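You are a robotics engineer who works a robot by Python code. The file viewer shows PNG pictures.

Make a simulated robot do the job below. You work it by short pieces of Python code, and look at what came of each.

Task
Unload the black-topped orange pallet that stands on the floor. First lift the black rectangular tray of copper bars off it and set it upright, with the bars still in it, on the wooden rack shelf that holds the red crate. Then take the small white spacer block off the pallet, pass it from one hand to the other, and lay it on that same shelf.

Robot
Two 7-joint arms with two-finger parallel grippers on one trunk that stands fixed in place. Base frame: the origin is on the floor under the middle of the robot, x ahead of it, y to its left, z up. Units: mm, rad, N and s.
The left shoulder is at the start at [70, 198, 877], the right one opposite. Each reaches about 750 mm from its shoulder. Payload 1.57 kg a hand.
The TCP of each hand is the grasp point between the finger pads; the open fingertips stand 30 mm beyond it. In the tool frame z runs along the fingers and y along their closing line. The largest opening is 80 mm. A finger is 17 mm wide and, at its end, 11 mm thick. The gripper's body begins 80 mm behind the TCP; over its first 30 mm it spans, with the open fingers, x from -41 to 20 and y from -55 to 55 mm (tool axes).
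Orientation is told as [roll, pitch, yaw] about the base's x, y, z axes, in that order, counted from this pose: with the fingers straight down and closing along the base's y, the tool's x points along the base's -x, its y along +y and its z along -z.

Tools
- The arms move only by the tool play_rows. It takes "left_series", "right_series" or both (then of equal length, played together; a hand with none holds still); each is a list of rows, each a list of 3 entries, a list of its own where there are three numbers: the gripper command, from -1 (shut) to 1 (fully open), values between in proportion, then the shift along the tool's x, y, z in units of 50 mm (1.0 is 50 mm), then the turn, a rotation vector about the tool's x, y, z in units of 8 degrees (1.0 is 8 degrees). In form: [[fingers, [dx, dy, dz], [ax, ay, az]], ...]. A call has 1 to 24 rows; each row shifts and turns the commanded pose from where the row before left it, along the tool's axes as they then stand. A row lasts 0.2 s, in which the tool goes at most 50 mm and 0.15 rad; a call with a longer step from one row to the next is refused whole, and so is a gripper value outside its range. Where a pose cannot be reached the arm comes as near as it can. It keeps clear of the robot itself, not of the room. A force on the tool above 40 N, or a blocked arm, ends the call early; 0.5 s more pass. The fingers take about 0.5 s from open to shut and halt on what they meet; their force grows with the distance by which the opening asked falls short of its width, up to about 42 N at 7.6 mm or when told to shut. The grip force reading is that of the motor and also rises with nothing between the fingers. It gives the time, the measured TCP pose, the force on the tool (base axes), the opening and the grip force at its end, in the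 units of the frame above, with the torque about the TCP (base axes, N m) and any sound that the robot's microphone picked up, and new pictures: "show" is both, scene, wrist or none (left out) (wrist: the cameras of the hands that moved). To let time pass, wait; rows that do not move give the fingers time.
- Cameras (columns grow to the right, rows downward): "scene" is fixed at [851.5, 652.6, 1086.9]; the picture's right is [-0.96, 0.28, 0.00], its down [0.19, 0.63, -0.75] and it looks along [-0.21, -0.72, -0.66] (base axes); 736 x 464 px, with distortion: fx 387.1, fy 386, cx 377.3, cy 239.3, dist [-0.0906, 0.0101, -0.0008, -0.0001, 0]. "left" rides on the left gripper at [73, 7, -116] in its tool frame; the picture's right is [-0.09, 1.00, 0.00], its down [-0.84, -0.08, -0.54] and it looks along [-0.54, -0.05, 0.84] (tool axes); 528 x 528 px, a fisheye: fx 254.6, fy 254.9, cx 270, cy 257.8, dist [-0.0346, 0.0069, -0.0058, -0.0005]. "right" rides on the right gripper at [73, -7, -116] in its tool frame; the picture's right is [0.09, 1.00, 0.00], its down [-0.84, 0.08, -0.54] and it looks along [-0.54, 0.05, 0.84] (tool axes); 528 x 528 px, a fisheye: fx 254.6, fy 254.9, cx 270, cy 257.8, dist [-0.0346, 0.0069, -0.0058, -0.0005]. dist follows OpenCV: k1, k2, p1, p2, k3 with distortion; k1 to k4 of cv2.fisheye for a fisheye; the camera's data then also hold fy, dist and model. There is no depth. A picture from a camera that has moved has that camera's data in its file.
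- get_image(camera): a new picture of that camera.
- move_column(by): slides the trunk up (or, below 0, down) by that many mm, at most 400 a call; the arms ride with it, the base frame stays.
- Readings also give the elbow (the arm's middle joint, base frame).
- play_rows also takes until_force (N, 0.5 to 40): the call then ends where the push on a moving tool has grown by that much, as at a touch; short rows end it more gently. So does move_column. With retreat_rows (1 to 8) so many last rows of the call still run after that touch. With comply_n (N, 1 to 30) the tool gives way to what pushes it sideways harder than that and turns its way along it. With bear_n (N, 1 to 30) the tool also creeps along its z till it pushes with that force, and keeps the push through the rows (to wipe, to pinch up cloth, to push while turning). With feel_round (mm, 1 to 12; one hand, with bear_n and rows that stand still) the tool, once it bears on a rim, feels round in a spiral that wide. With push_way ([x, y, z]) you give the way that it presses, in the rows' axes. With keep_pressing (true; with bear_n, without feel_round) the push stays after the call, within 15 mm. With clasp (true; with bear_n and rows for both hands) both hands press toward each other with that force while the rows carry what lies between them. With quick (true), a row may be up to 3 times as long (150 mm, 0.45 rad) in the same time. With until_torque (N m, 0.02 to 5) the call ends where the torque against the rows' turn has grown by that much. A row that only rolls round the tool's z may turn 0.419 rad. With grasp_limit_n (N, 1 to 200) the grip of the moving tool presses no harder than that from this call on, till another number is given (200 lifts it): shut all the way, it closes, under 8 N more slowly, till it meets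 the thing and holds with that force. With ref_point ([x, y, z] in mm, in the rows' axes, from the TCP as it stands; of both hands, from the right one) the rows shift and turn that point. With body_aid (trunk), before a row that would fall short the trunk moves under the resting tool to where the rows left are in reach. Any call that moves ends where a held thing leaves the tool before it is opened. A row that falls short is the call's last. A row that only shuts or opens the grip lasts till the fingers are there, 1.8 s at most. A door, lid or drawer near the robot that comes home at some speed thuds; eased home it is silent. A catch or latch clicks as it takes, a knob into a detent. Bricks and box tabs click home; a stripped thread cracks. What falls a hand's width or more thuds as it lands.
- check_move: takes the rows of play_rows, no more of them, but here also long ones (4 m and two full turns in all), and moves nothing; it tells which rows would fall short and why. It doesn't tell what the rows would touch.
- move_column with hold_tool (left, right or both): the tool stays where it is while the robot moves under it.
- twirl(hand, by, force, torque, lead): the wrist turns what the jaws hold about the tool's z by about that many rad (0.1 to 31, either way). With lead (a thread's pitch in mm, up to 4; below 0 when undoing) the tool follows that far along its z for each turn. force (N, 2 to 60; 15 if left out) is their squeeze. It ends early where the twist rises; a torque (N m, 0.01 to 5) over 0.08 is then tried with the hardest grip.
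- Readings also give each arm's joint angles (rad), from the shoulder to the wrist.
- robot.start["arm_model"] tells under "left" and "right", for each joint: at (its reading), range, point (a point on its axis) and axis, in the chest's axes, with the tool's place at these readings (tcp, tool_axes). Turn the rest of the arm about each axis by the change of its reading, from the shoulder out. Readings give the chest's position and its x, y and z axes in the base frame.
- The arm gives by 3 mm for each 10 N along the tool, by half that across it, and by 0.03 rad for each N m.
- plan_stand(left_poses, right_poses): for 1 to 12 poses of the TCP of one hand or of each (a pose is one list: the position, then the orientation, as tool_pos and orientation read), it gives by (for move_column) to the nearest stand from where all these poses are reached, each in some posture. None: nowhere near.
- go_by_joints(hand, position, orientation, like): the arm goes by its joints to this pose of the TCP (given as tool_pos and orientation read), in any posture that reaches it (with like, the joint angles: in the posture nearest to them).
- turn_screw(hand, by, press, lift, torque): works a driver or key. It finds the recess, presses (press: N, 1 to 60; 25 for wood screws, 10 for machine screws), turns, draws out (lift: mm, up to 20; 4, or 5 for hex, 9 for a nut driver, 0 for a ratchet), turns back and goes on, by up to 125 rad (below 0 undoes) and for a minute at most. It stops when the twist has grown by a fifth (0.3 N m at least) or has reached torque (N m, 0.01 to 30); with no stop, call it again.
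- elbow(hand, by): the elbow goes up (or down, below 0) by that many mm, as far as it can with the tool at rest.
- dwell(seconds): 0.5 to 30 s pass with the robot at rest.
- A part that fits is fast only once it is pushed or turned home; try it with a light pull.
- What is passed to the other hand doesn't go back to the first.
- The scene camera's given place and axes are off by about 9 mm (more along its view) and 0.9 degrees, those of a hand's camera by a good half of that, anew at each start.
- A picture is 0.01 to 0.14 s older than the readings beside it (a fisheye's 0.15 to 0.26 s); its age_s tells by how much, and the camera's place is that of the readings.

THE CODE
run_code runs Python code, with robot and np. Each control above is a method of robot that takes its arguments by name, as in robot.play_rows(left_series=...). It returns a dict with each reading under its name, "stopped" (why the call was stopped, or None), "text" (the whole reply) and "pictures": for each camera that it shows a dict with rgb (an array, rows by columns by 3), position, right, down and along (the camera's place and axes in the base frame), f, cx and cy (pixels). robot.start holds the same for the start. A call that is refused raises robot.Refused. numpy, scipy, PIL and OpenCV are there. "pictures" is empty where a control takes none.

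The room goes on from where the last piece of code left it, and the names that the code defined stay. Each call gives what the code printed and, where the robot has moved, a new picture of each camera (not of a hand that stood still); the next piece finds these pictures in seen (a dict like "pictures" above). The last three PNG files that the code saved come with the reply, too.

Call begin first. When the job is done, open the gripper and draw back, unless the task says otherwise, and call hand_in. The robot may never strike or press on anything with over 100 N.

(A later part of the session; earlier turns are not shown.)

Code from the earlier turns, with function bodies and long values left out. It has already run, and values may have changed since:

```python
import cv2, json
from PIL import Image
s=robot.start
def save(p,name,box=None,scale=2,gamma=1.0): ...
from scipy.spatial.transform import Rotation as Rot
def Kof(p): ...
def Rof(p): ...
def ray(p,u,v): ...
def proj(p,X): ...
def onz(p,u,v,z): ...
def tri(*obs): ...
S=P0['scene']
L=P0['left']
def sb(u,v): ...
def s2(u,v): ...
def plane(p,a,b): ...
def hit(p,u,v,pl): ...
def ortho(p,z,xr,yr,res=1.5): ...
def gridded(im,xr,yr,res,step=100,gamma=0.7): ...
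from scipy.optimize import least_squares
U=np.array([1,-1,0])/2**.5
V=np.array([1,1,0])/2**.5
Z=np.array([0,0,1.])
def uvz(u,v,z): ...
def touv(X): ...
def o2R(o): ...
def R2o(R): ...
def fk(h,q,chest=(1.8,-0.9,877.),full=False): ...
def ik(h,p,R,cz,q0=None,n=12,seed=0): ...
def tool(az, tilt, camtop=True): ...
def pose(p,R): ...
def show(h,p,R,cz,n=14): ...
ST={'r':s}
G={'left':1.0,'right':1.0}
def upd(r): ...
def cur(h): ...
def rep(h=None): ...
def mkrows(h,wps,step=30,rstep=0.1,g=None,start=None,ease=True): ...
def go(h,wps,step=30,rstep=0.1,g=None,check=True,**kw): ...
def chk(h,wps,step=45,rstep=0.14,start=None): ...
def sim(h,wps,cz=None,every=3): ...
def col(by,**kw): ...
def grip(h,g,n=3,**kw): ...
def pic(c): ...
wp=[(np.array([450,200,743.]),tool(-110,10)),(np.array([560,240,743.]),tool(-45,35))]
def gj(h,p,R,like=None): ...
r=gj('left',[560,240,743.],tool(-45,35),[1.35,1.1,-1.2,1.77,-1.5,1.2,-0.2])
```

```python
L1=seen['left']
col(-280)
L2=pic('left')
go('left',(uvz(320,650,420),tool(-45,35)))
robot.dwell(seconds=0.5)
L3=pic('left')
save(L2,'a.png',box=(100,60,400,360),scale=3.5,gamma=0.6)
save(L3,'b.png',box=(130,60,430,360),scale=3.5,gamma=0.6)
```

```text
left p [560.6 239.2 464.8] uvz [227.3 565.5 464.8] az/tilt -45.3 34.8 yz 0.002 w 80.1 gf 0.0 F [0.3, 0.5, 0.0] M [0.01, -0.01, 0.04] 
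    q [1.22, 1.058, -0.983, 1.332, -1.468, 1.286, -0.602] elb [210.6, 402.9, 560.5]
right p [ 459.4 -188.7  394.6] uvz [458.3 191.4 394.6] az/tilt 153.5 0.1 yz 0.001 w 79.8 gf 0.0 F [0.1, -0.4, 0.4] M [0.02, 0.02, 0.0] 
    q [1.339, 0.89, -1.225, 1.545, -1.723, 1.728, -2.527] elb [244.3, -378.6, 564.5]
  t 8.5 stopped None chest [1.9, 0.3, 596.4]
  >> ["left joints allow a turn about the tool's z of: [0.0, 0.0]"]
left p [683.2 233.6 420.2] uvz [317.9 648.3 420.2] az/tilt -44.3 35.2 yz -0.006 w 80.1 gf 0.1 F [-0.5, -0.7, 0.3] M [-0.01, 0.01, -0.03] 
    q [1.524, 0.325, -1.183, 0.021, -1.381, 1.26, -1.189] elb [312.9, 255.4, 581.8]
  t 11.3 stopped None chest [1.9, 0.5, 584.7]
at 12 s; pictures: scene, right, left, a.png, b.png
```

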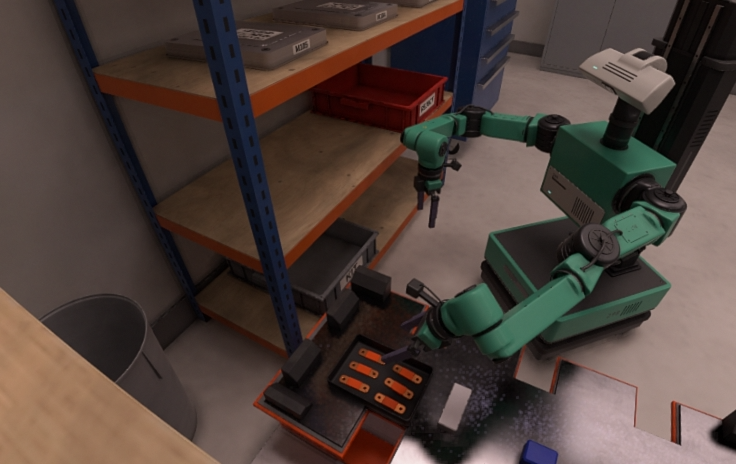

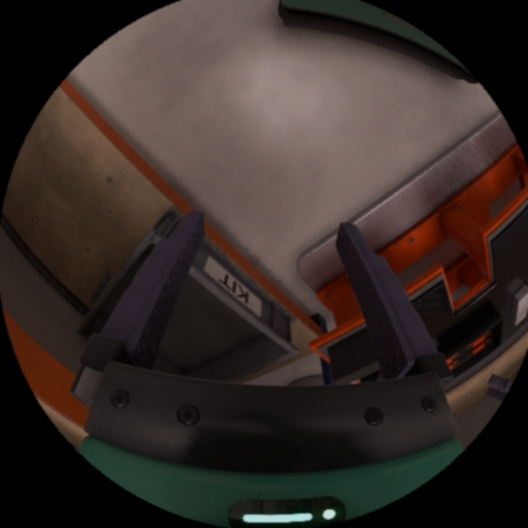

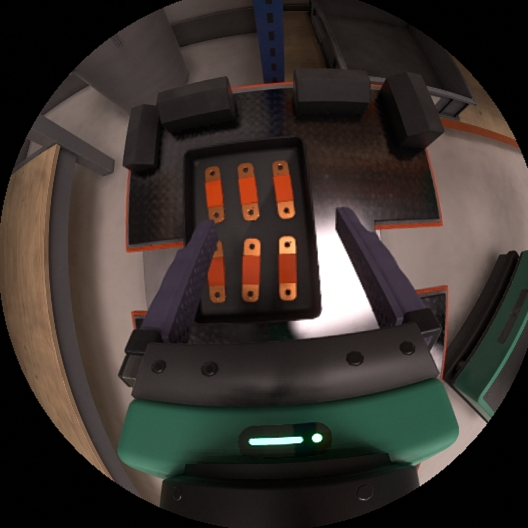

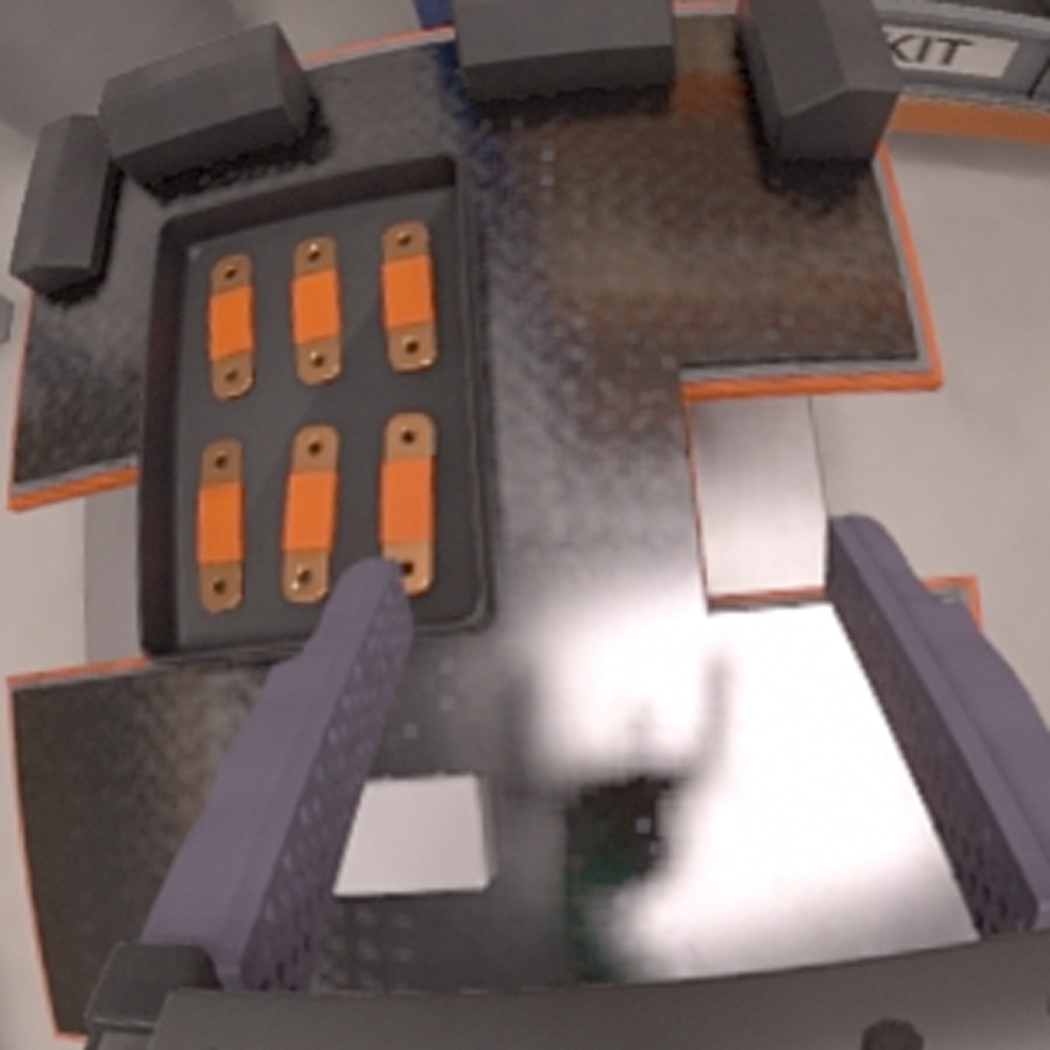

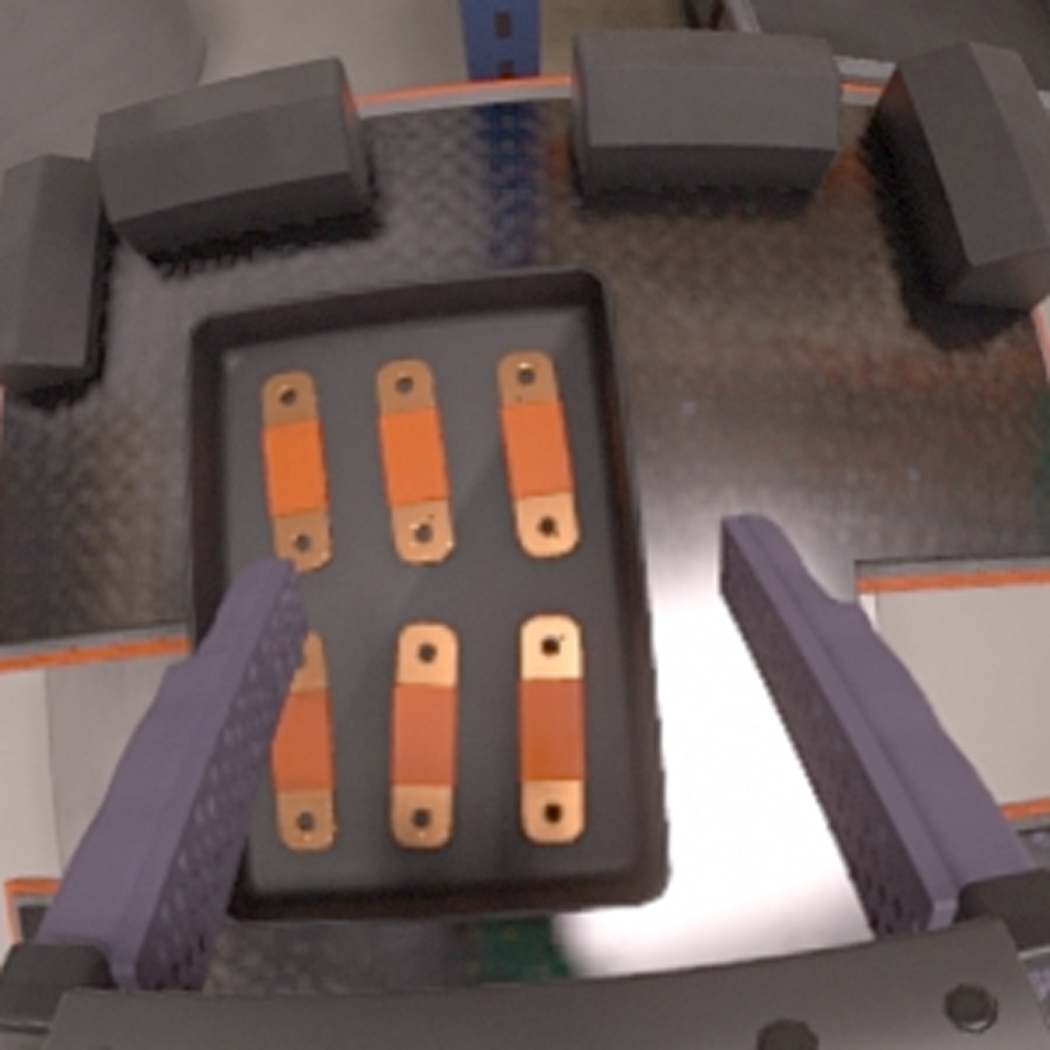

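```python
a=lambda u,v:(L2,100+(u+.5)/3.5-.5,60+(v+.5)/3.5-.5)
b=lambda u,v:(L3,130+(u+.5)/3.5-.5,60+(v+.5)/3.5-.5)
sb=lambda u,v:(S,240+(u+.5)/4-.5,250+(v+.5)/4-.5)
holes=[((404,238),(525,375),(491,407)),((411,346),(547,526),(571,441)),((408,436),(550,646),(627,473)),((406,568),(552,812),(709,516)),((230,272),(288,396),(415,516)),((219,586),(306,820),(642,635)),((314,254),(404,384),(455,460))]
for h in holes:
    X,e=tri(a(*h[0]),b(*h[1]));X2,e2=tri(a(*h[0]),b(*h[1]),sb(*h[2]));print(touv(X),e,touv(X2),e2)
print('rim corners')
for h in [((460,156),(600,270),(478,340)),((160,217),(194,322),(352,517)),((494,626),(668,897),(771,474))]:
    X,e=tri(a(*h[0]),b(*h[1]));X2,e2=tri(a(*h[0]),b(*h[1]),sb(*h[2]));print(touv(X),e,touv(X2),e2)
print('notch');
for h in [((681,378),(857,572)),((135,468),(187,636))]:
    X,e=tri(a(*h[0]),b(*h[1]));print(touv(X),e)
def orthouv(p,z,ur,vr,res):
    us=np.arange(ur[1],ur[0],-res);vs=np.arange(vr[1],vr[0],-res)
    A,B=np.meshgrid(us,vs,indexing='ij')
    X=A.ravel()[:,None]*U+B.ravel()[:,None]*V+z*Z
    uv=proj(p,X).astype(np.float32).reshape(A.shape+(2,))
    return cv2.remap(p['rgb'],uv[...,0],uv[...,1],cv2.INTER_CUBIC)
def ouv(ps,z,ur,vr,res,name,step=50,gamma=0.55):
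    Image.fromarray(np.hstack([gridded(orthouv(p,z,ur,vr,res),ur,vr,res,step,gamma) for p in ps])).save(name)
ouv([L2,L3,S],290,(130,480),(560,770),0.42,'a.png')
```

```text
[423.5 637.3 289.6] [0.0, 0.0] [418.5 637.4 292.6] [2.7, 3.4, 6.0]
[372.8 634.7 287.4] [0.3, 0.3] [368.2 634.5 290.1] [2.8, 4.1, 6.8]
[335.5 636.9 285.5] [0.6, 0.6] [331.6 636.5 286.4] [3.0, 4.3, 7.2]
[284.6 640.  282.8] [0.8, 0.8] [280.4 639.1 283.4] [3.7, 4.8, 8.3]
[424.4 715.5 290.7] [0.6, 0.6] [422.2 716.6 288.2] [2.9, 3.7, 6.5]
[286.5 717.8 284.2] [1.1, 1.1] [282.6 718.  281.8] [4.0, 4.3, 7.9]
[423.9 676.5 290. ] [0.2, 0.2] [420.  676.6 290.7] [2.9, 3.6, 6.4]
rim corners
[453.4 610.7 303. ] [0.5, 0.5] [442.5 611.3 313.2] [3.0, 4.9, 7.1]
[442.2 737.2 322. ] [0.1, 0.1] [444.7 742.8 311.7] [4.4, 3.5, 7.6]
[257.9 606.6 295.3] [0.2, 0.2] [255.2 605.7 295.7] [2.6, 2.9, 5.5]
notch
[354.5 530.4 271. ] [1.3, 1.3]
[346.6 759.5 280.8] [4.6, 4.6]
at 12 s; pictures: a.png
```

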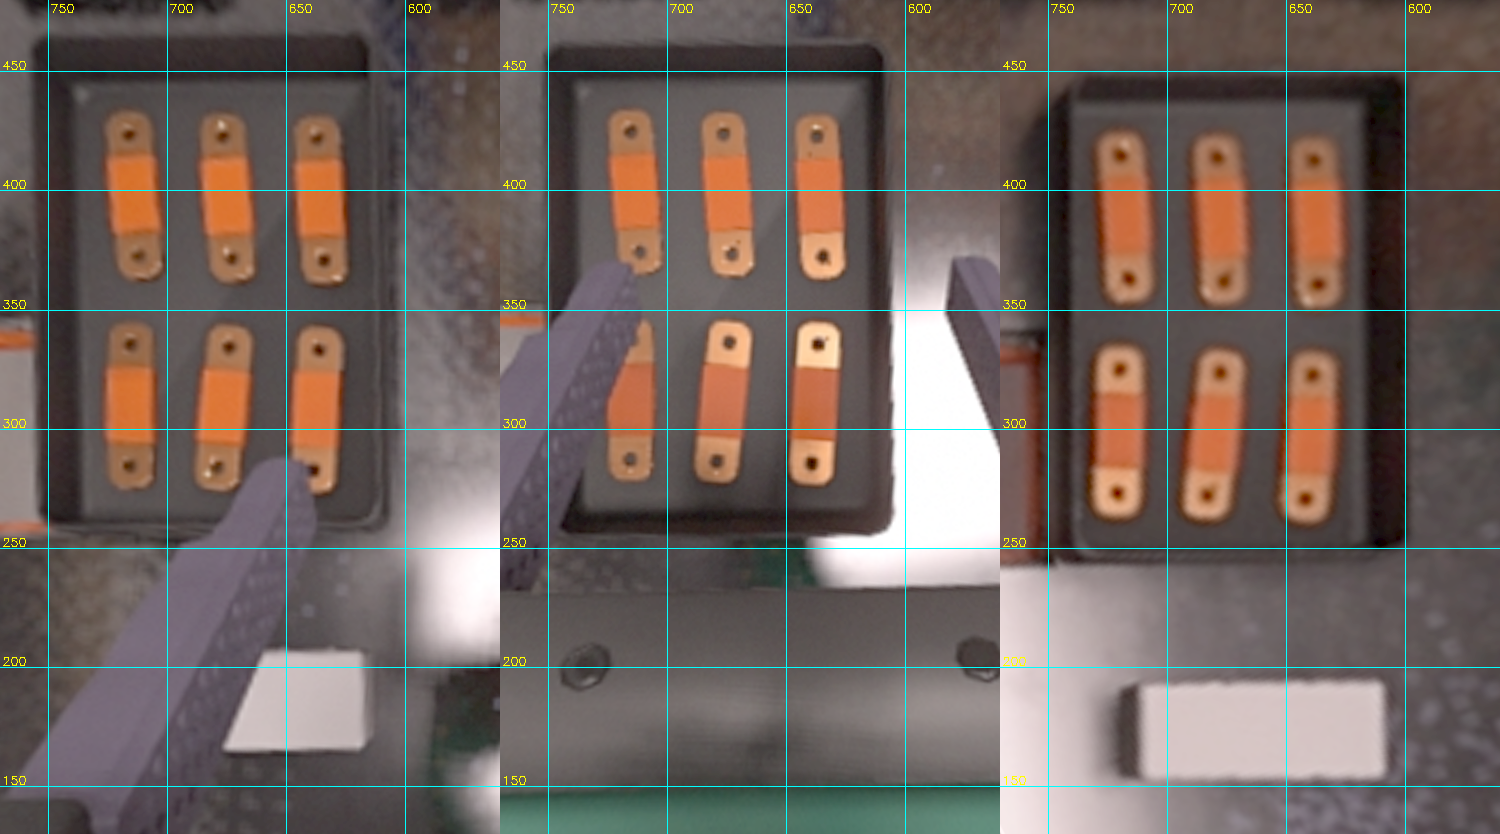

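```python
T3=cur('left')
chk('left',(uvz(300,600,420),tool(-45,40)))
go('left',(uvz(300,600,420),tool(-45,40)))
```

```text
every row is in reach
  >> ["left joints allow a turn about the tool's z of: [2.094, -3.84]"]
left p [638.4 212.7 419.5] uvz [301.  601.8 419.5] az/tilt -44.9 39.9 yz -0.002 w 80.1 gf 0.0 F [-0.7, -0.6, -0.9] M [0.01, 0.01, 0.02] 
    q [1.278, 0.782, -1.127, 0.922, -1.398, 1.107, -0.805] elb [258.6, 358.8, 548.8]
  t 12.7 stopped None chest [1.6, 0.4, 593.3]
at 13 s; pictures: scene, left
```

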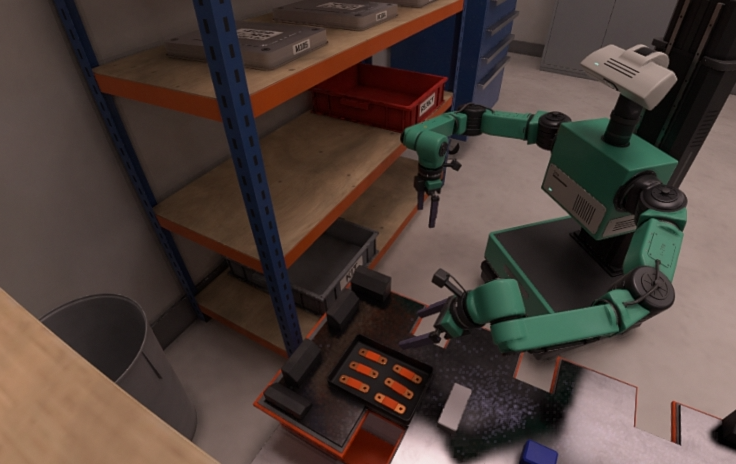

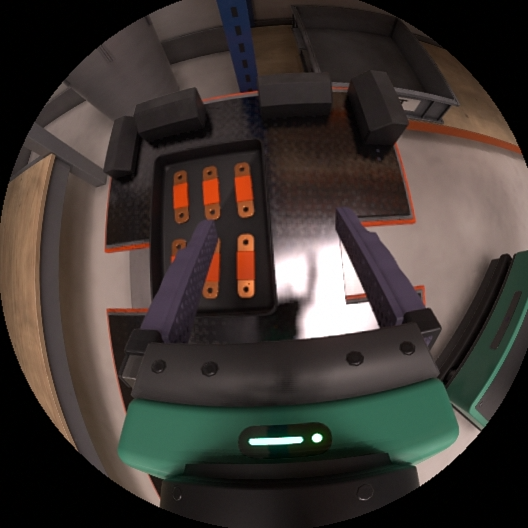

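```python
L4=pic('left')
col(-70,hold_tool='both')
go('left',(uvz(330,560,390),tool(10,40)));robot.dwell(seconds=0.5);L5=pic('left')
go('left',(uvz(330,570,370),tool(-45,40)));robot.dwell(seconds=0.5);L6=pic('left')
save(L5,'a.png',box=(130,30,430,330),scale=3.5,gamma=0.6)
save(L6,'b.png',box=(60,60,360,360),scale=3.5,gamma=0.6)
```

```text
left p [637.9 212.6 419.6] uvz [300.7 601.4 419.6] az/tilt -45.2 39.9 yz 0.001 w 80.1 gf 0.1 F [0.6, -0.1, -0.5] M [0.04, 0.0, 0.02] 
    q [1.442, 0.768, -1.148, 0.888, -1.395, 1.237, -0.75] elb [265.0, 352.2, 511.4]
right p [ 459.3 -189.1  394.4] uvz [458.5 191.1 394.4] az/tilt 153.5 0.1 yz 0.001 w 79.8 gf 0.1 F [-0.2, 0.2, -0.3] M [0.01, 0.03, 0.01] 
    q [1.541, 0.871, -1.264, 1.499, -1.613, 1.852, -2.524] elb [249.6, -373.2, 528.5]
  t 14.5 stopped None chest [0.4, 0.7, 524.2]
  >> ["left joints allow a turn about the tool's z of: [3.84, -2.269]"]
left p [628.8 164.  388.8] uvz [328.7 560.6 388.8] az/tilt 9.7 40.1 yz 0.005 w 80.1 gf 0.1 F [-0.8, 0.0, -0.2] M [0.02, -0.01, -0.02] 
    q [1.567, 0.677, -1.379, 1.34, -2.138, 1.278, 0.867] elb [284.2, 333.0, 529.4]
  t 17.6 stopped None chest [0.4, 0.5, 524.2]
  >> ["left joints allow a turn about the tool's z of: [2.269, -3.665]"]
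left p [636.1 169.2 370.8] uvz [330.1 569.4 370.8] az/tilt -45.7 39.7 yz 0.006 w 80.1 gf 0.0 F [0.5, -0.4, -0.3] M [0.02, -0.03, -0.03] 
    q [1.342, 0.733, -1.173, 0.979, -1.435, 1.107, -0.668] elb [268.6, 349.5, 488.1]
  t 20.5 stopped None chest [0.4, 0.6, 524.2]
at 21 s; pictures: scene, left, a.png, b.png
```

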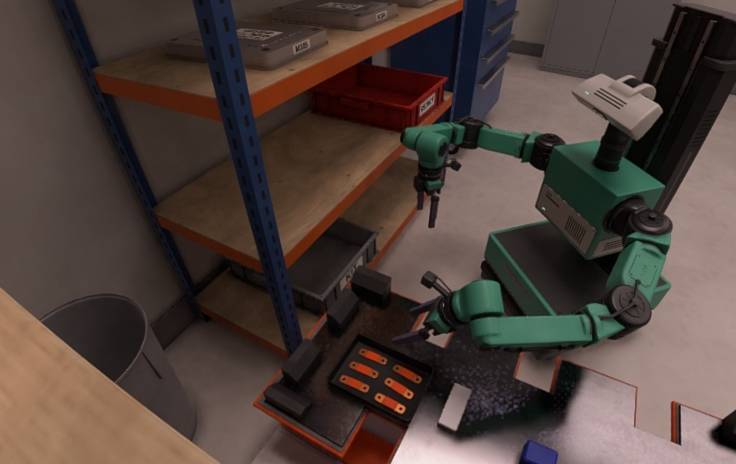

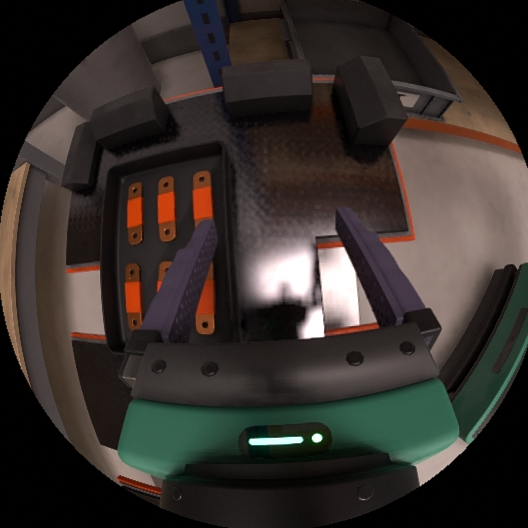

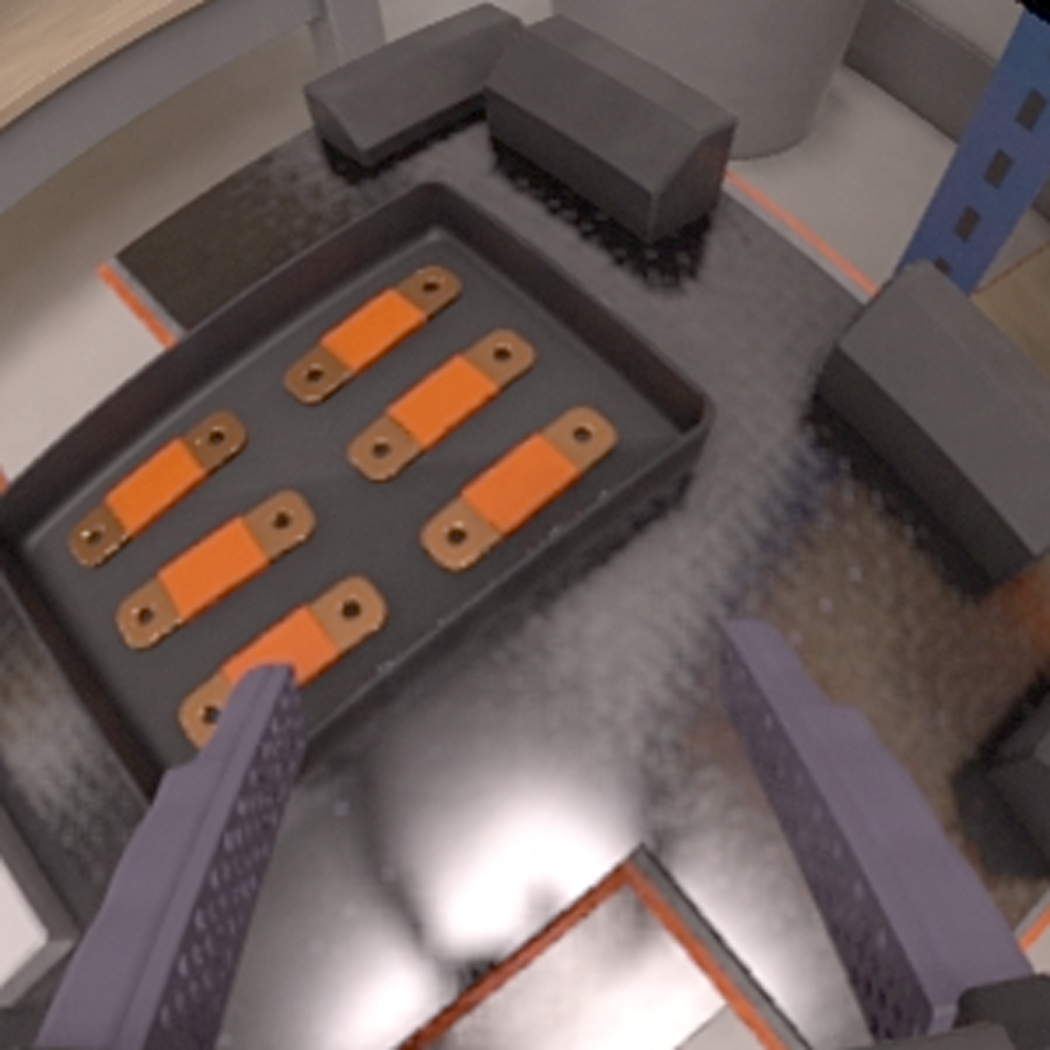

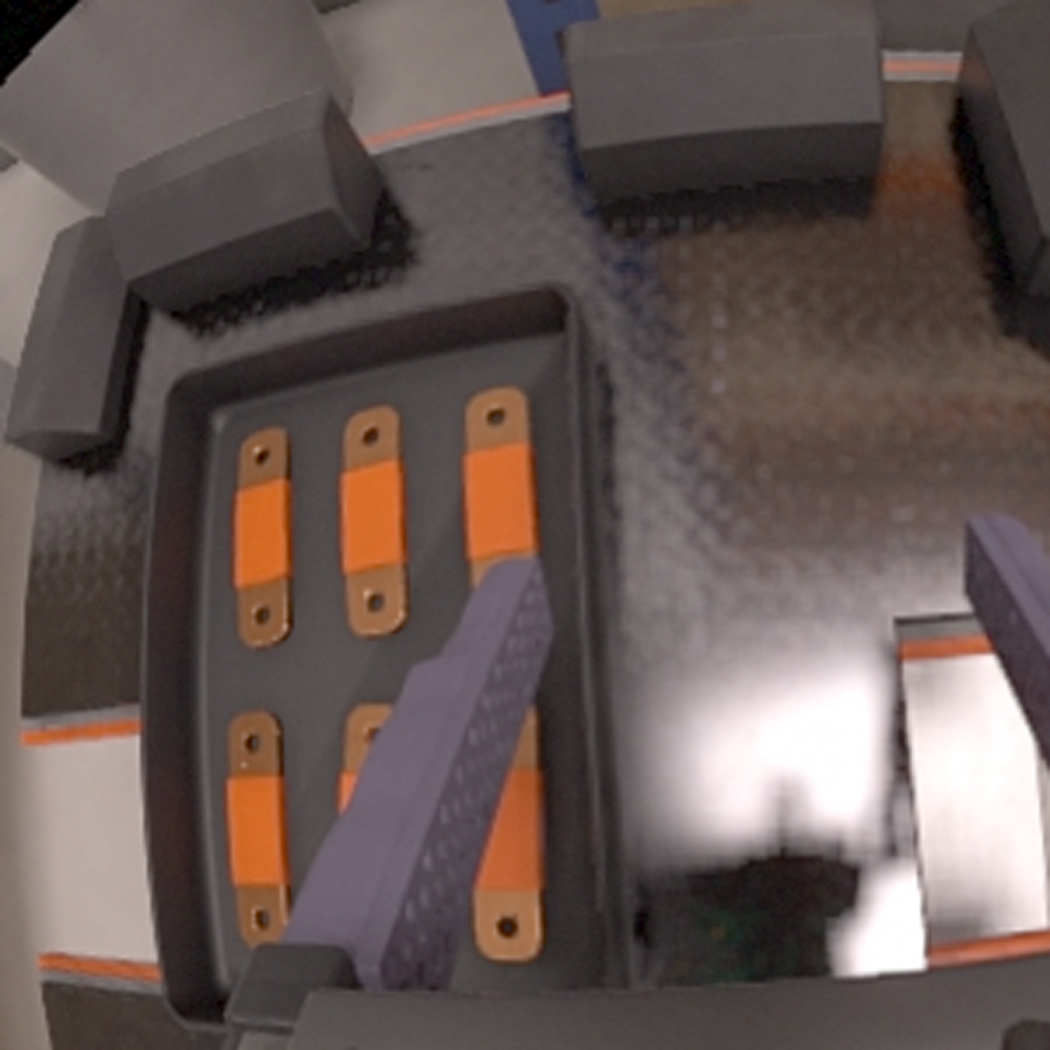

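```python
def cr(p,x0,y0,sc): return lambda u,v:(p,x0+(u+.5)/sc-.5,y0+(v+.5)/sc-.5)
a=cr(L2,100,60,3.5);b=cr(L3,130,60,3.5);c=cr(L5,130,30,3.5);d=cr(L6,60,60,3.5);sb=cr(S,240,250,4)
tracks=[
[a(404,238),b(525,375),c(581,435),d(495,415),sb(491,407)],
[a(411,346),b(547,526),c(456,536),sb(571,441)],
[a(408,436),b(550,646),c(351,609),sb(627,473)],
[a(406,568),b(552,812),c(211,715),d(507,927),sb(709,516)],
[a(314,254),b(404,384),c(501,354),d(370,435),sb(455,460)],
[a(317,359),b(423,532),c(381,449),d(375,601),sb(537,495)],
[a(314,447),b(427,652),c(282,520),sb(595,527)],
[a(304,577),b(421,818),c(145,615),sb(676,577)],
[a(230,272),b(288,396),c(430,287),d(261,455),sb(415,516)],
[a(231,376),b(302,542),c(314,374),d(262,615),sb(499,552)],
[a(221,461),c(216,438),d(252,743),sb(557,590)],
[a(219,586),b(306,820),c(93,537),d(262,918),sb(642,635)],
[a(941,385),(L,470/2,403/2),sb(752,222)],
[(L,513/2,351/2),sb(876,272),a(976,576)],
[(L,608/2,243/2),sb(1142,374)],
[a(9,510),c(99,271),d(23,744),sb(411,832)],
]
def corr(p,x):
    q=dict(p);R=Rof(p);R2=R@Rot.from_rotvec(x[:3]).as_matrix()
    q['position']=np.array(p['position'])+R@x[3:6];q['right'],q['down'],q['along']=R2.T;return q
def res(x):
    out=[x[:3]/0.006,x[3:6]/3,x[6:9]/0.01,x[9:12]/6]
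    for i,t in enumerate(tracks):
        X=x[12+3*i:15+3*i]
        for p,u,v in t:
            q=corr(p,x[6:12] if p is S else x[:6]);out.append((proj(q,X)[0]-[u,v])/(0.5 if i<12 else 1.0))
    return np.concatenate(out)
x0=np.r_[np.zeros(12),np.concatenate([tri(*t)[0] for t in tracks])]
o=least_squares(res,x0,loss='soft_l1',x_scale='jac');x=o.x
print(np.degrees(x[:3]),x[3:6],np.degrees(x[6:9]),x[9:12],np.sqrt(np.mean(o.fun**2)))
for i in range(len(tracks)):print(touv(x[12+3*i:15+3*i]))
XL=x[:6].copy();XS=x[6:12].copy()
CL=lambda p:corr(p,XL);CS=lambda p:corr(p,XS)
for z,nm in((305,'a.png'),(312,'b.png')):
    ouv([CL(L3),CL(L5),CL(L6),CS(S)],z,(230,480),(580,770),0.45,nm,step=20,gamma=0.5)
```

```text
[-1.3  0.5  0.9] [-4.9 -0.4 -0.3] [-0.1  0.   0.4] [-5.4  2.7  5.7] 0.6026546252780596
[420.7 638.5 279.2]
[368.4 636.6 280.2]
[330.5 639.4 279.9]
[278.5 642.8 280. ]
[422.  678.8 279.1]
[370.2 676.1 279.4]
[332.1 678.  279.5]
[280.2 684.3 279.7]
[424.  719.4 278. ]
[371.8 716.3 278.3]
[333.5 720.4 278.6]
[281.6 722.  279.1]
[340.8 423.3 265.2]
[257.1 423.7 268.3]
[ 83.1 424.9 265.9]
[343.5 859.7 253.9]
at 21 s; pictures: a.png, b.png
```

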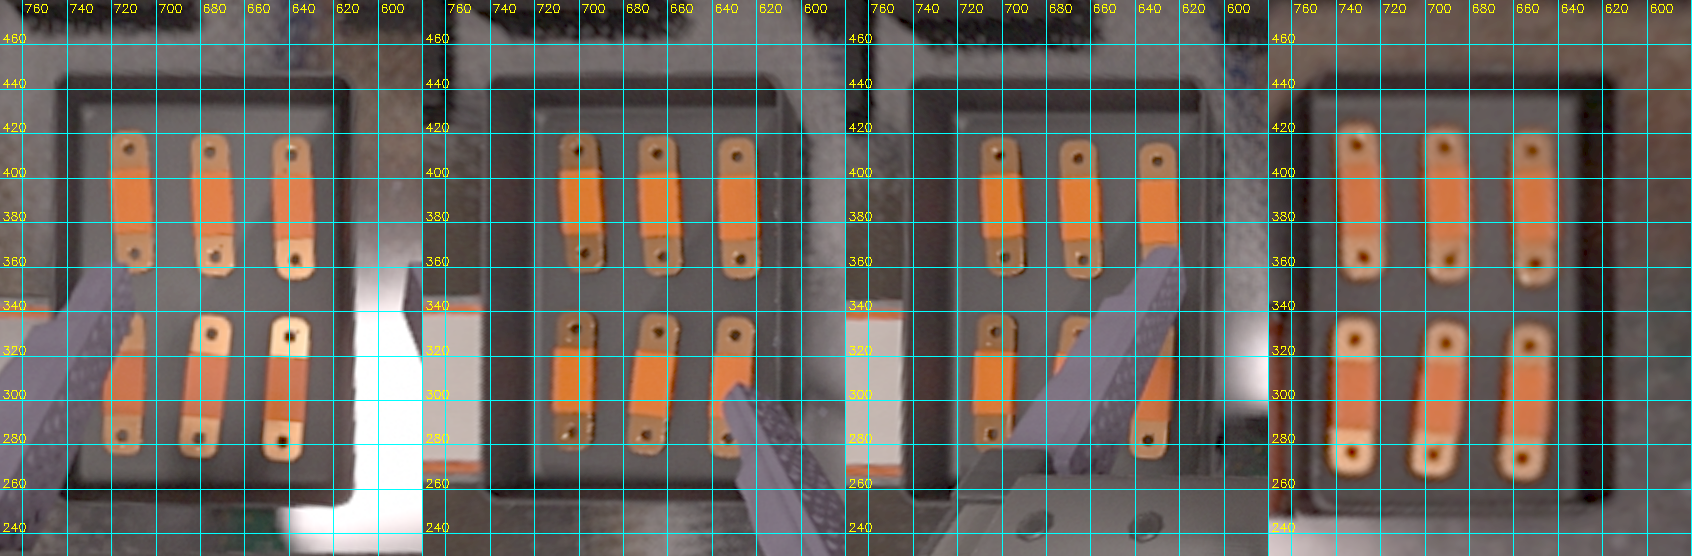

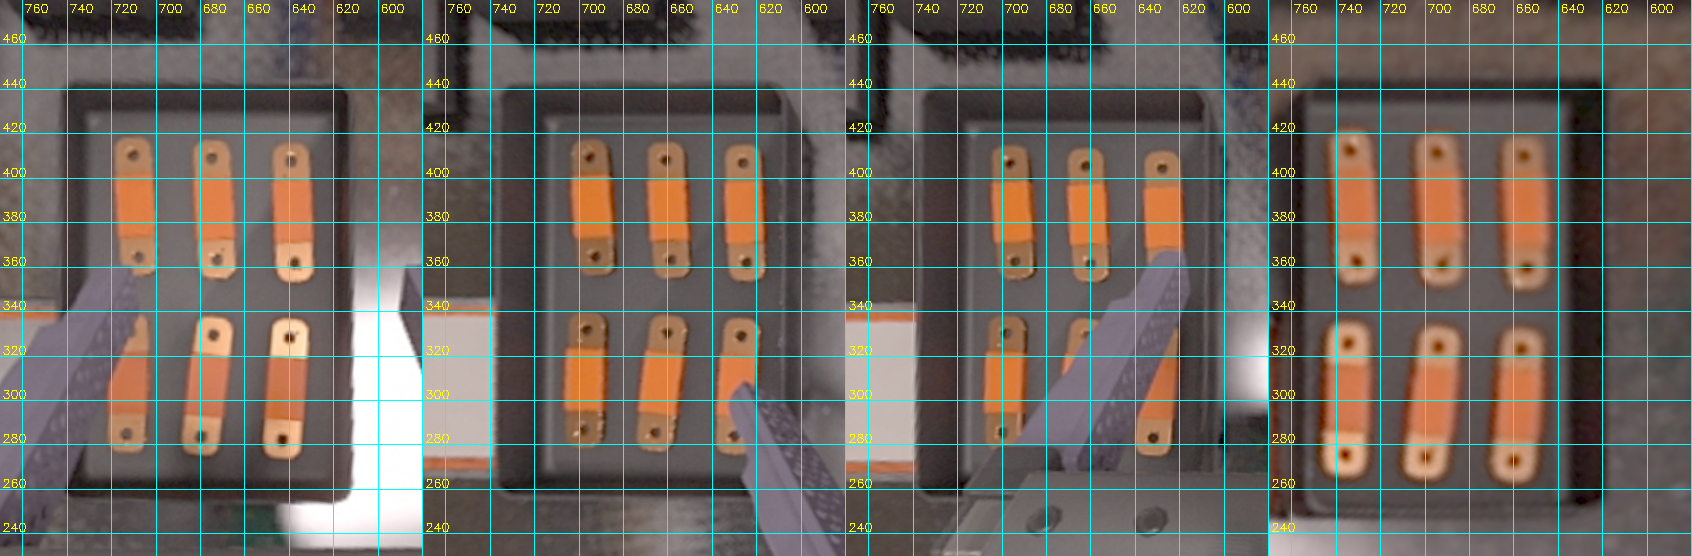

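```python
RL=tool(-45,40)
go('left',(uvz(337,575,325),RL),g=-0.55,step=15)
r=go('left',(uvz(337,575,290),RL),step=3,until_force=2.5)
print(r['text'])
```

```text
>> ["left joints allow a turn about the tool's z of: [2.269, -3.665]"]
left p [646.3 168.4 323.5] uvz [337.9 576.1 323.5] az/tilt -44.6 40.2 yz -0.002 w 17.7 gf 0.1 F [-0.8, -0.3, -0.7] M [-0.04, -0.03, 0.01] 
    q [1.257, 0.693, -1.175, 0.918, -1.429, 1.007, -0.738] elb [271.3, 339.7, 470.3]
  t 22.6 stopped None chest [0.4, 0.6, 524.2]
  >> ["left joints allow a turn about the tool's z of: [2.094, -3.665]", "stopped in row 8 (left hand): the force on the tool changed by as much as was asked; the commanded pose now lies on the row's line, as far along as the tool got"]
left p [646.4 169.5 307. ] uvz [337.2 576.9 307. ] az/tilt -44.7 40.2 yz -0.002 w 17.7 gf 0.1 F [-0.4, -1.2, -0.5] M [-0.04, 0.0, -0.01] 
    q [1.222, 0.688, -1.175, 0.906, -1.422, 0.979, -0.764] elb [268.4, 335.6, 459.0]
  t 24.8 stopped stopped in row 8 (left hand): the force on the tool changed by as much as was asked; the commanded pose now lies on the row's line, as far along as the tool got chest [0.3, 0.6, 524.2]
t: 24.8
left_tool_pos: [646.4, 169.5, 307.0]
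left_orientation: [-0.003, 0.701, 2.357]
left_ft_force: [-0.4, -1.2, -0.5]
left_moment: [-0.04, 0.0, -0.01]
left_width: 17.7
left_grasp_force: 0.1
left_joint angles: [1.222, 0.688, -1.175, 0.906, -1.422, 0.979, -0.764]
left_elbow: [268.4, 335.6, 459.0]
right_tool_pos: [457.8, -189.2, 394.2]
right_orientation: [0.001, 0.002, 0.002]
right_ft_force: [-0.1, -0.6, 0.0]
right_moment: [-0.02, -0.01, 0.02]
right_width: 79.8
right_grasp_force: 0.1
right_joint angles: [1.541, 0.871, -1.264, 1.499, -1.613, 1.852, -2.524]
right_elbow: [249.6, -373.2, 528.5]
left joints allow a turn about the tool's z of: [2.094, -3.665]
trunk travel left (down, up): [-98.0, 842.0]
chest position: [0.3, 0.6, 524.2]
chest axes: [[1.0, 0.0, -0.0031], [0.0, 1.0, 0.0], [0.0031, 0.0, 1.0]]
stopped in row 8 (left hand): the force on the tool changed by as much as was asked; the commanded pose now lies on the row's line, as far along as the tool got
at 25 s; pictures: scene, left
```

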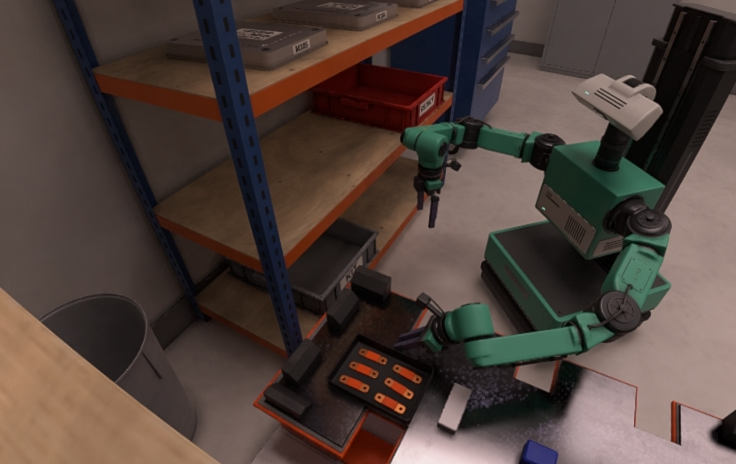

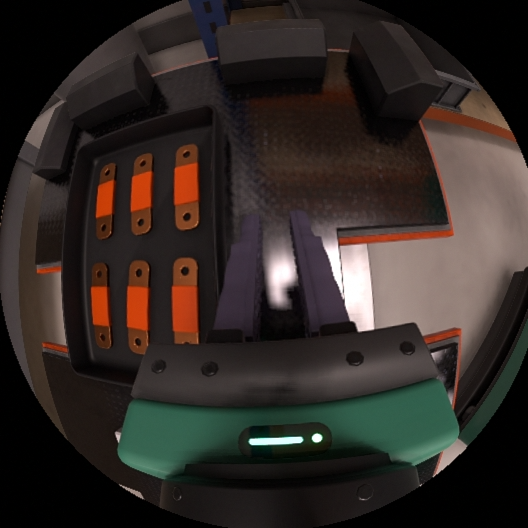

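```python
r=go('left',(uvz(337,577,295),RL),step=1.5,until_force=5)
r=upd(robot.dwell(seconds=0.6));rep('left')
L7=pic('left');save(L7,'a.png',box=(130,100,430,400),scale=3.5,gamma=0.5)
```

```text
>> ["left joints allow a turn about the tool's z of: [2.094, -3.665]", "stopped in row 4 (left hand): the force on the tool changed by as much as was asked; the commanded pose now lies on the row's line, as far along as the tool got"]
left p [646.3 169.2 307. ] uvz [337.4 576.6 307. ] az/tilt -44.8 40.3 yz -0.001 w 17.7 gf 0.0 F [-1.0, 0.6, 2.5] M [-0.03, 0.01, 0.0] 
    q [1.22, 0.688, -1.173, 0.906, -1.421, 0.977, -0.766] elb [271.9, 337.3, 463.8]
  t 26.1 stopped stopped in row 4 (left hand): the force on the tool changed by as much as was asked; the commanded pose now lies on the row's line, as far along as the tool got chest [0.1, 0.6, 524.2]
left p [646.3 169.2 307. ] uvz [337.4 576.6 307. ] az/tilt -44.8 40.3 yz -0.001 w 17.8 gf 0.7 F [-1.9, -0.8, 1.9] M [-0.03, 0.01, -0.03] 
    q [1.22, 0.688, -1.173, 0.906, -1.422, 0.977, -0.766] elb [271.9, 337.3, 463.8]
  t 26.8 stopped None chest [0.1, 0.6, 524.2]
at 27 s; pictures: scene, a.png
```

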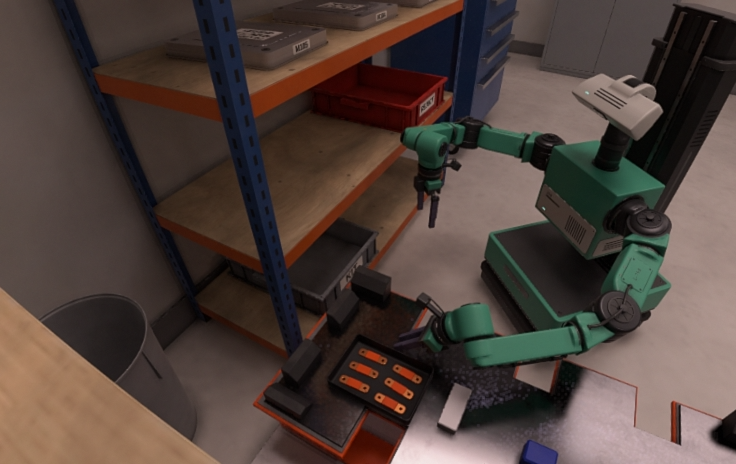

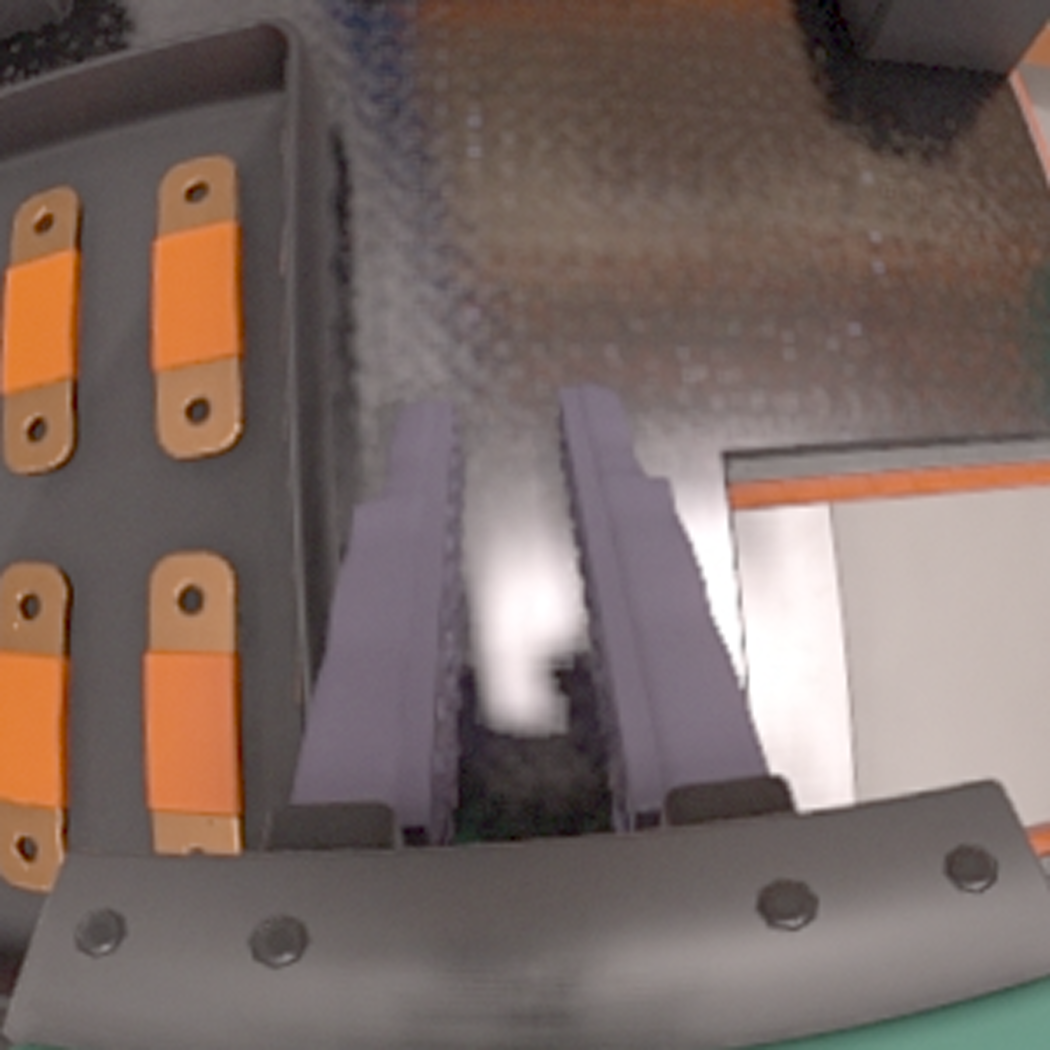

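```python
go('left',[(uvz(337,577,350),RL),(uvz(337,611,350),RL),(uvz(337,611,342),RL)],step=15)
robot.dwell(seconds=0.5)
L8=pic('left');save(L8,'a.png',box=(130,100,430,400),scale=3.5,gamma=0.5)
ouv([CL(L7),CL(L8),CL(L6)],301,(230,480),(560,770),0.42,'b.png',step=20,gamma=0.5)
```

```text
>> ["left joints allow a turn about the tool's z of: [2.094, -3.84]"]
left p [669.  191.2 343.7] uvz [337.9 608.3 343.7] az/tilt -45.1 39.7 yz -0.0 w 17.8 gf 0.1 F [0.2, -0.9, 0.0] M [-0.01, -0.01, -0.03] 
    q [1.337, 0.59, -1.154, 0.651, -1.395, 1.103, -0.892] elb [286.6, 317.5, 479.6]
  t 29.2 stopped None chest [0.4, 0.6, 524.2]
at 30 s; pictures: scene, left, a.png, b.png
```

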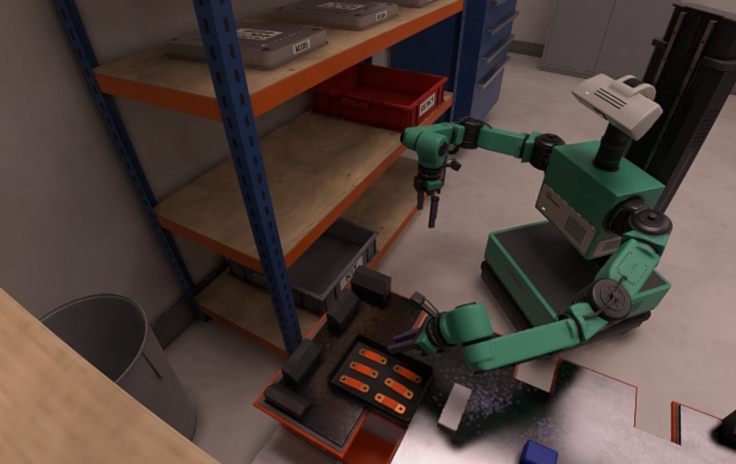

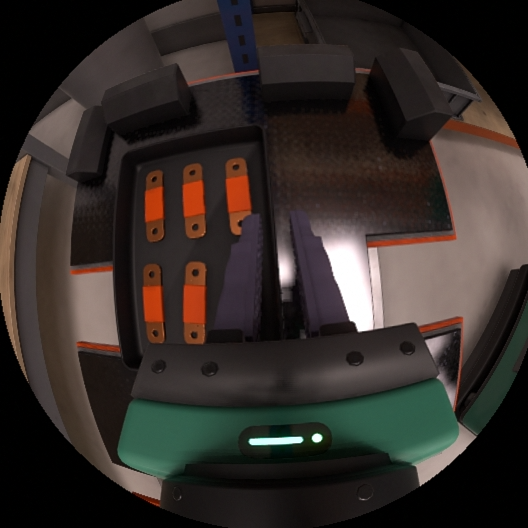

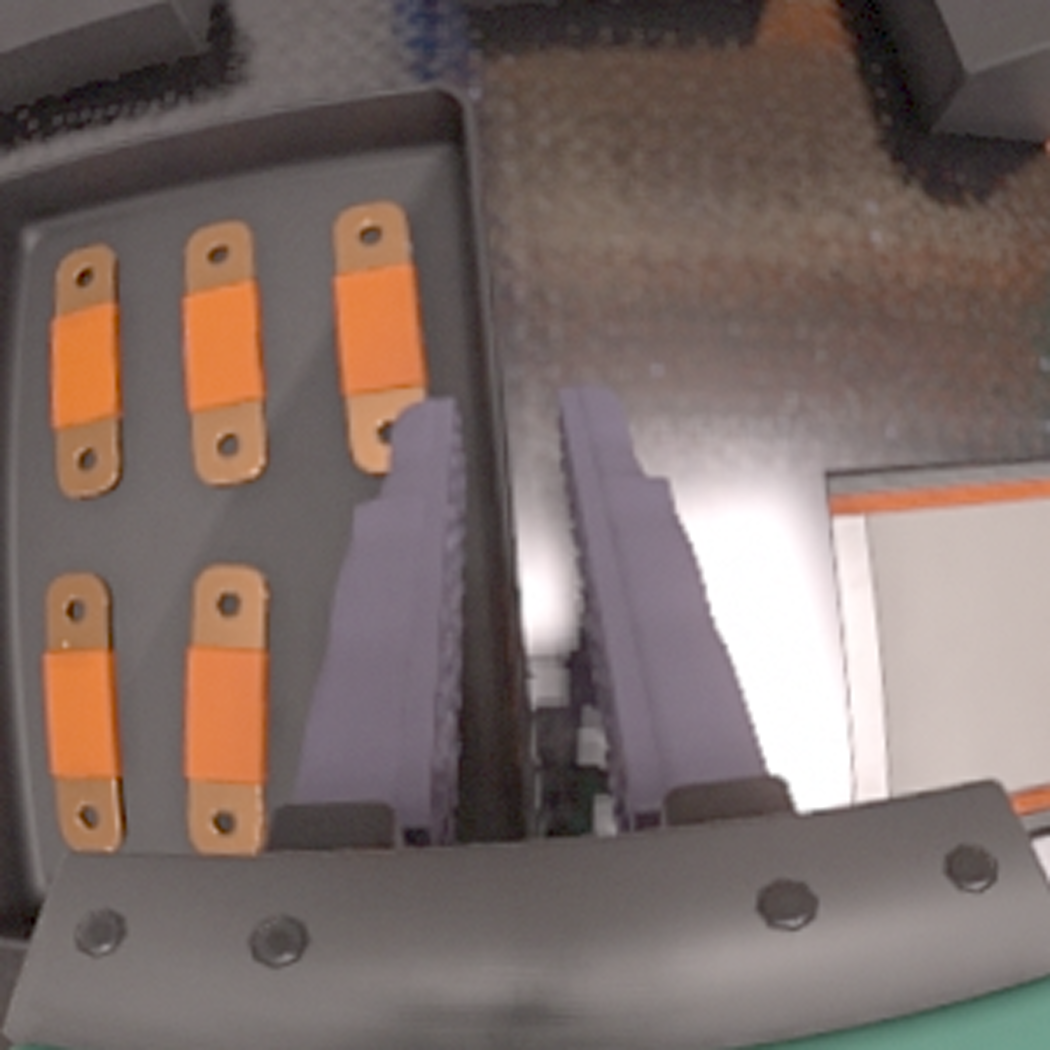

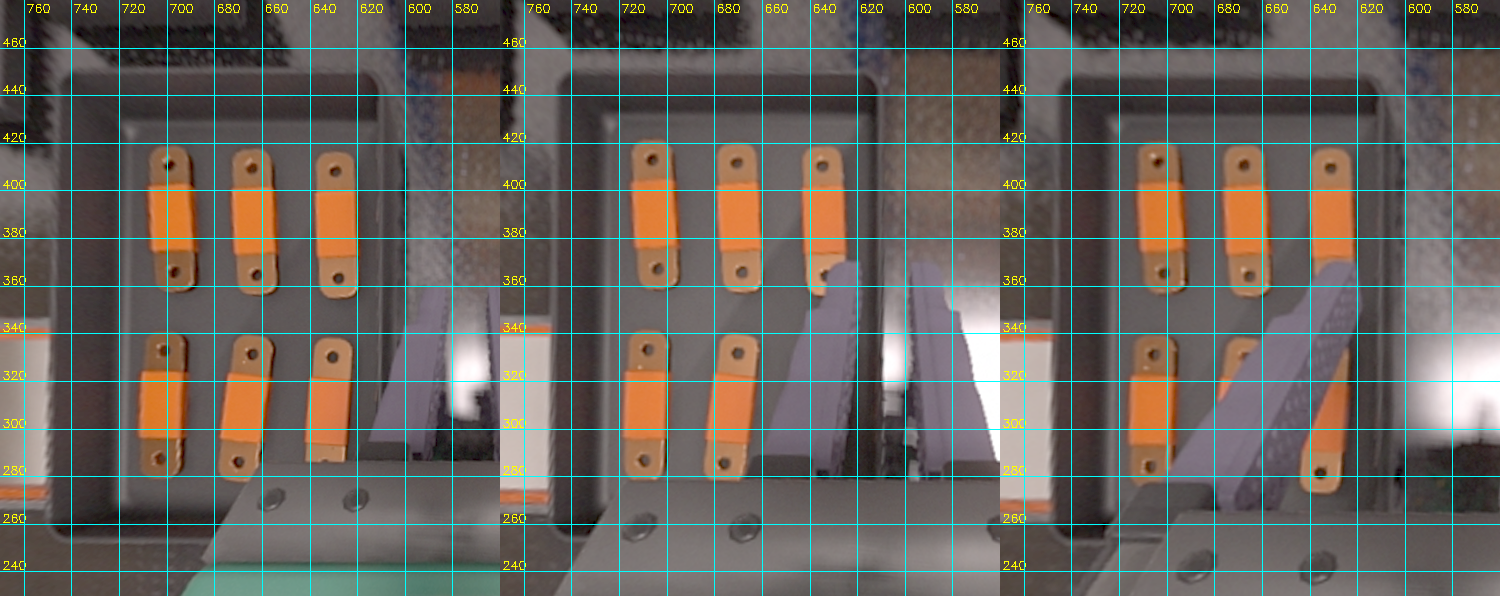

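```python
go('left',(uvz(337,611.3,340),RL),step=5)
r=go('left',(uvz(337,611.3,312),RL),step=3,until_force=4)
robot.dwell(seconds=0.5)
L9=pic('left');save(L9,'a.png',box=(130,100,430,400),scale=3.5,gamma=0.5)
```

```text
>> ["left joints allow a turn about the tool's z of: [2.094, -3.84]"]
left p [671.6 195.4 339.3] uvz [336.7 613.1 339.3] az/tilt -44.5 40.1 yz -0.005 w 17.8 gf 0.0 F [-1.0, -0.4, 1.3] M [-0.01, 0.03, 0.0] 
    q [1.33, 0.585, -1.147, 0.632, -1.388, 1.096, -0.916] elb [289.6, 314.0, 482.3]
  t 30.3 stopped None chest [0.4, 0.7, 524.2]
  >> ["left joints allow a turn about the tool's z of: [1.92, -3.84]"]
left p [670.1 194.1 311.3] uvz [336.6 611.1 311.3] az/tilt -45.6 39.9 yz 0.005 w 17.8 gf 0.0 F [0.9, 1.0, 0.7] M [0.02, -0.01, -0.01] 
    q [1.276, 0.571, -1.143, 0.613, -1.375, 1.056, -0.951] elb [286.8, 308.3, 472.1]
  t 33.0 stopped None chest [0.4, 0.6, 524.2]
at 34 s; pictures: scene, left, a.png
```

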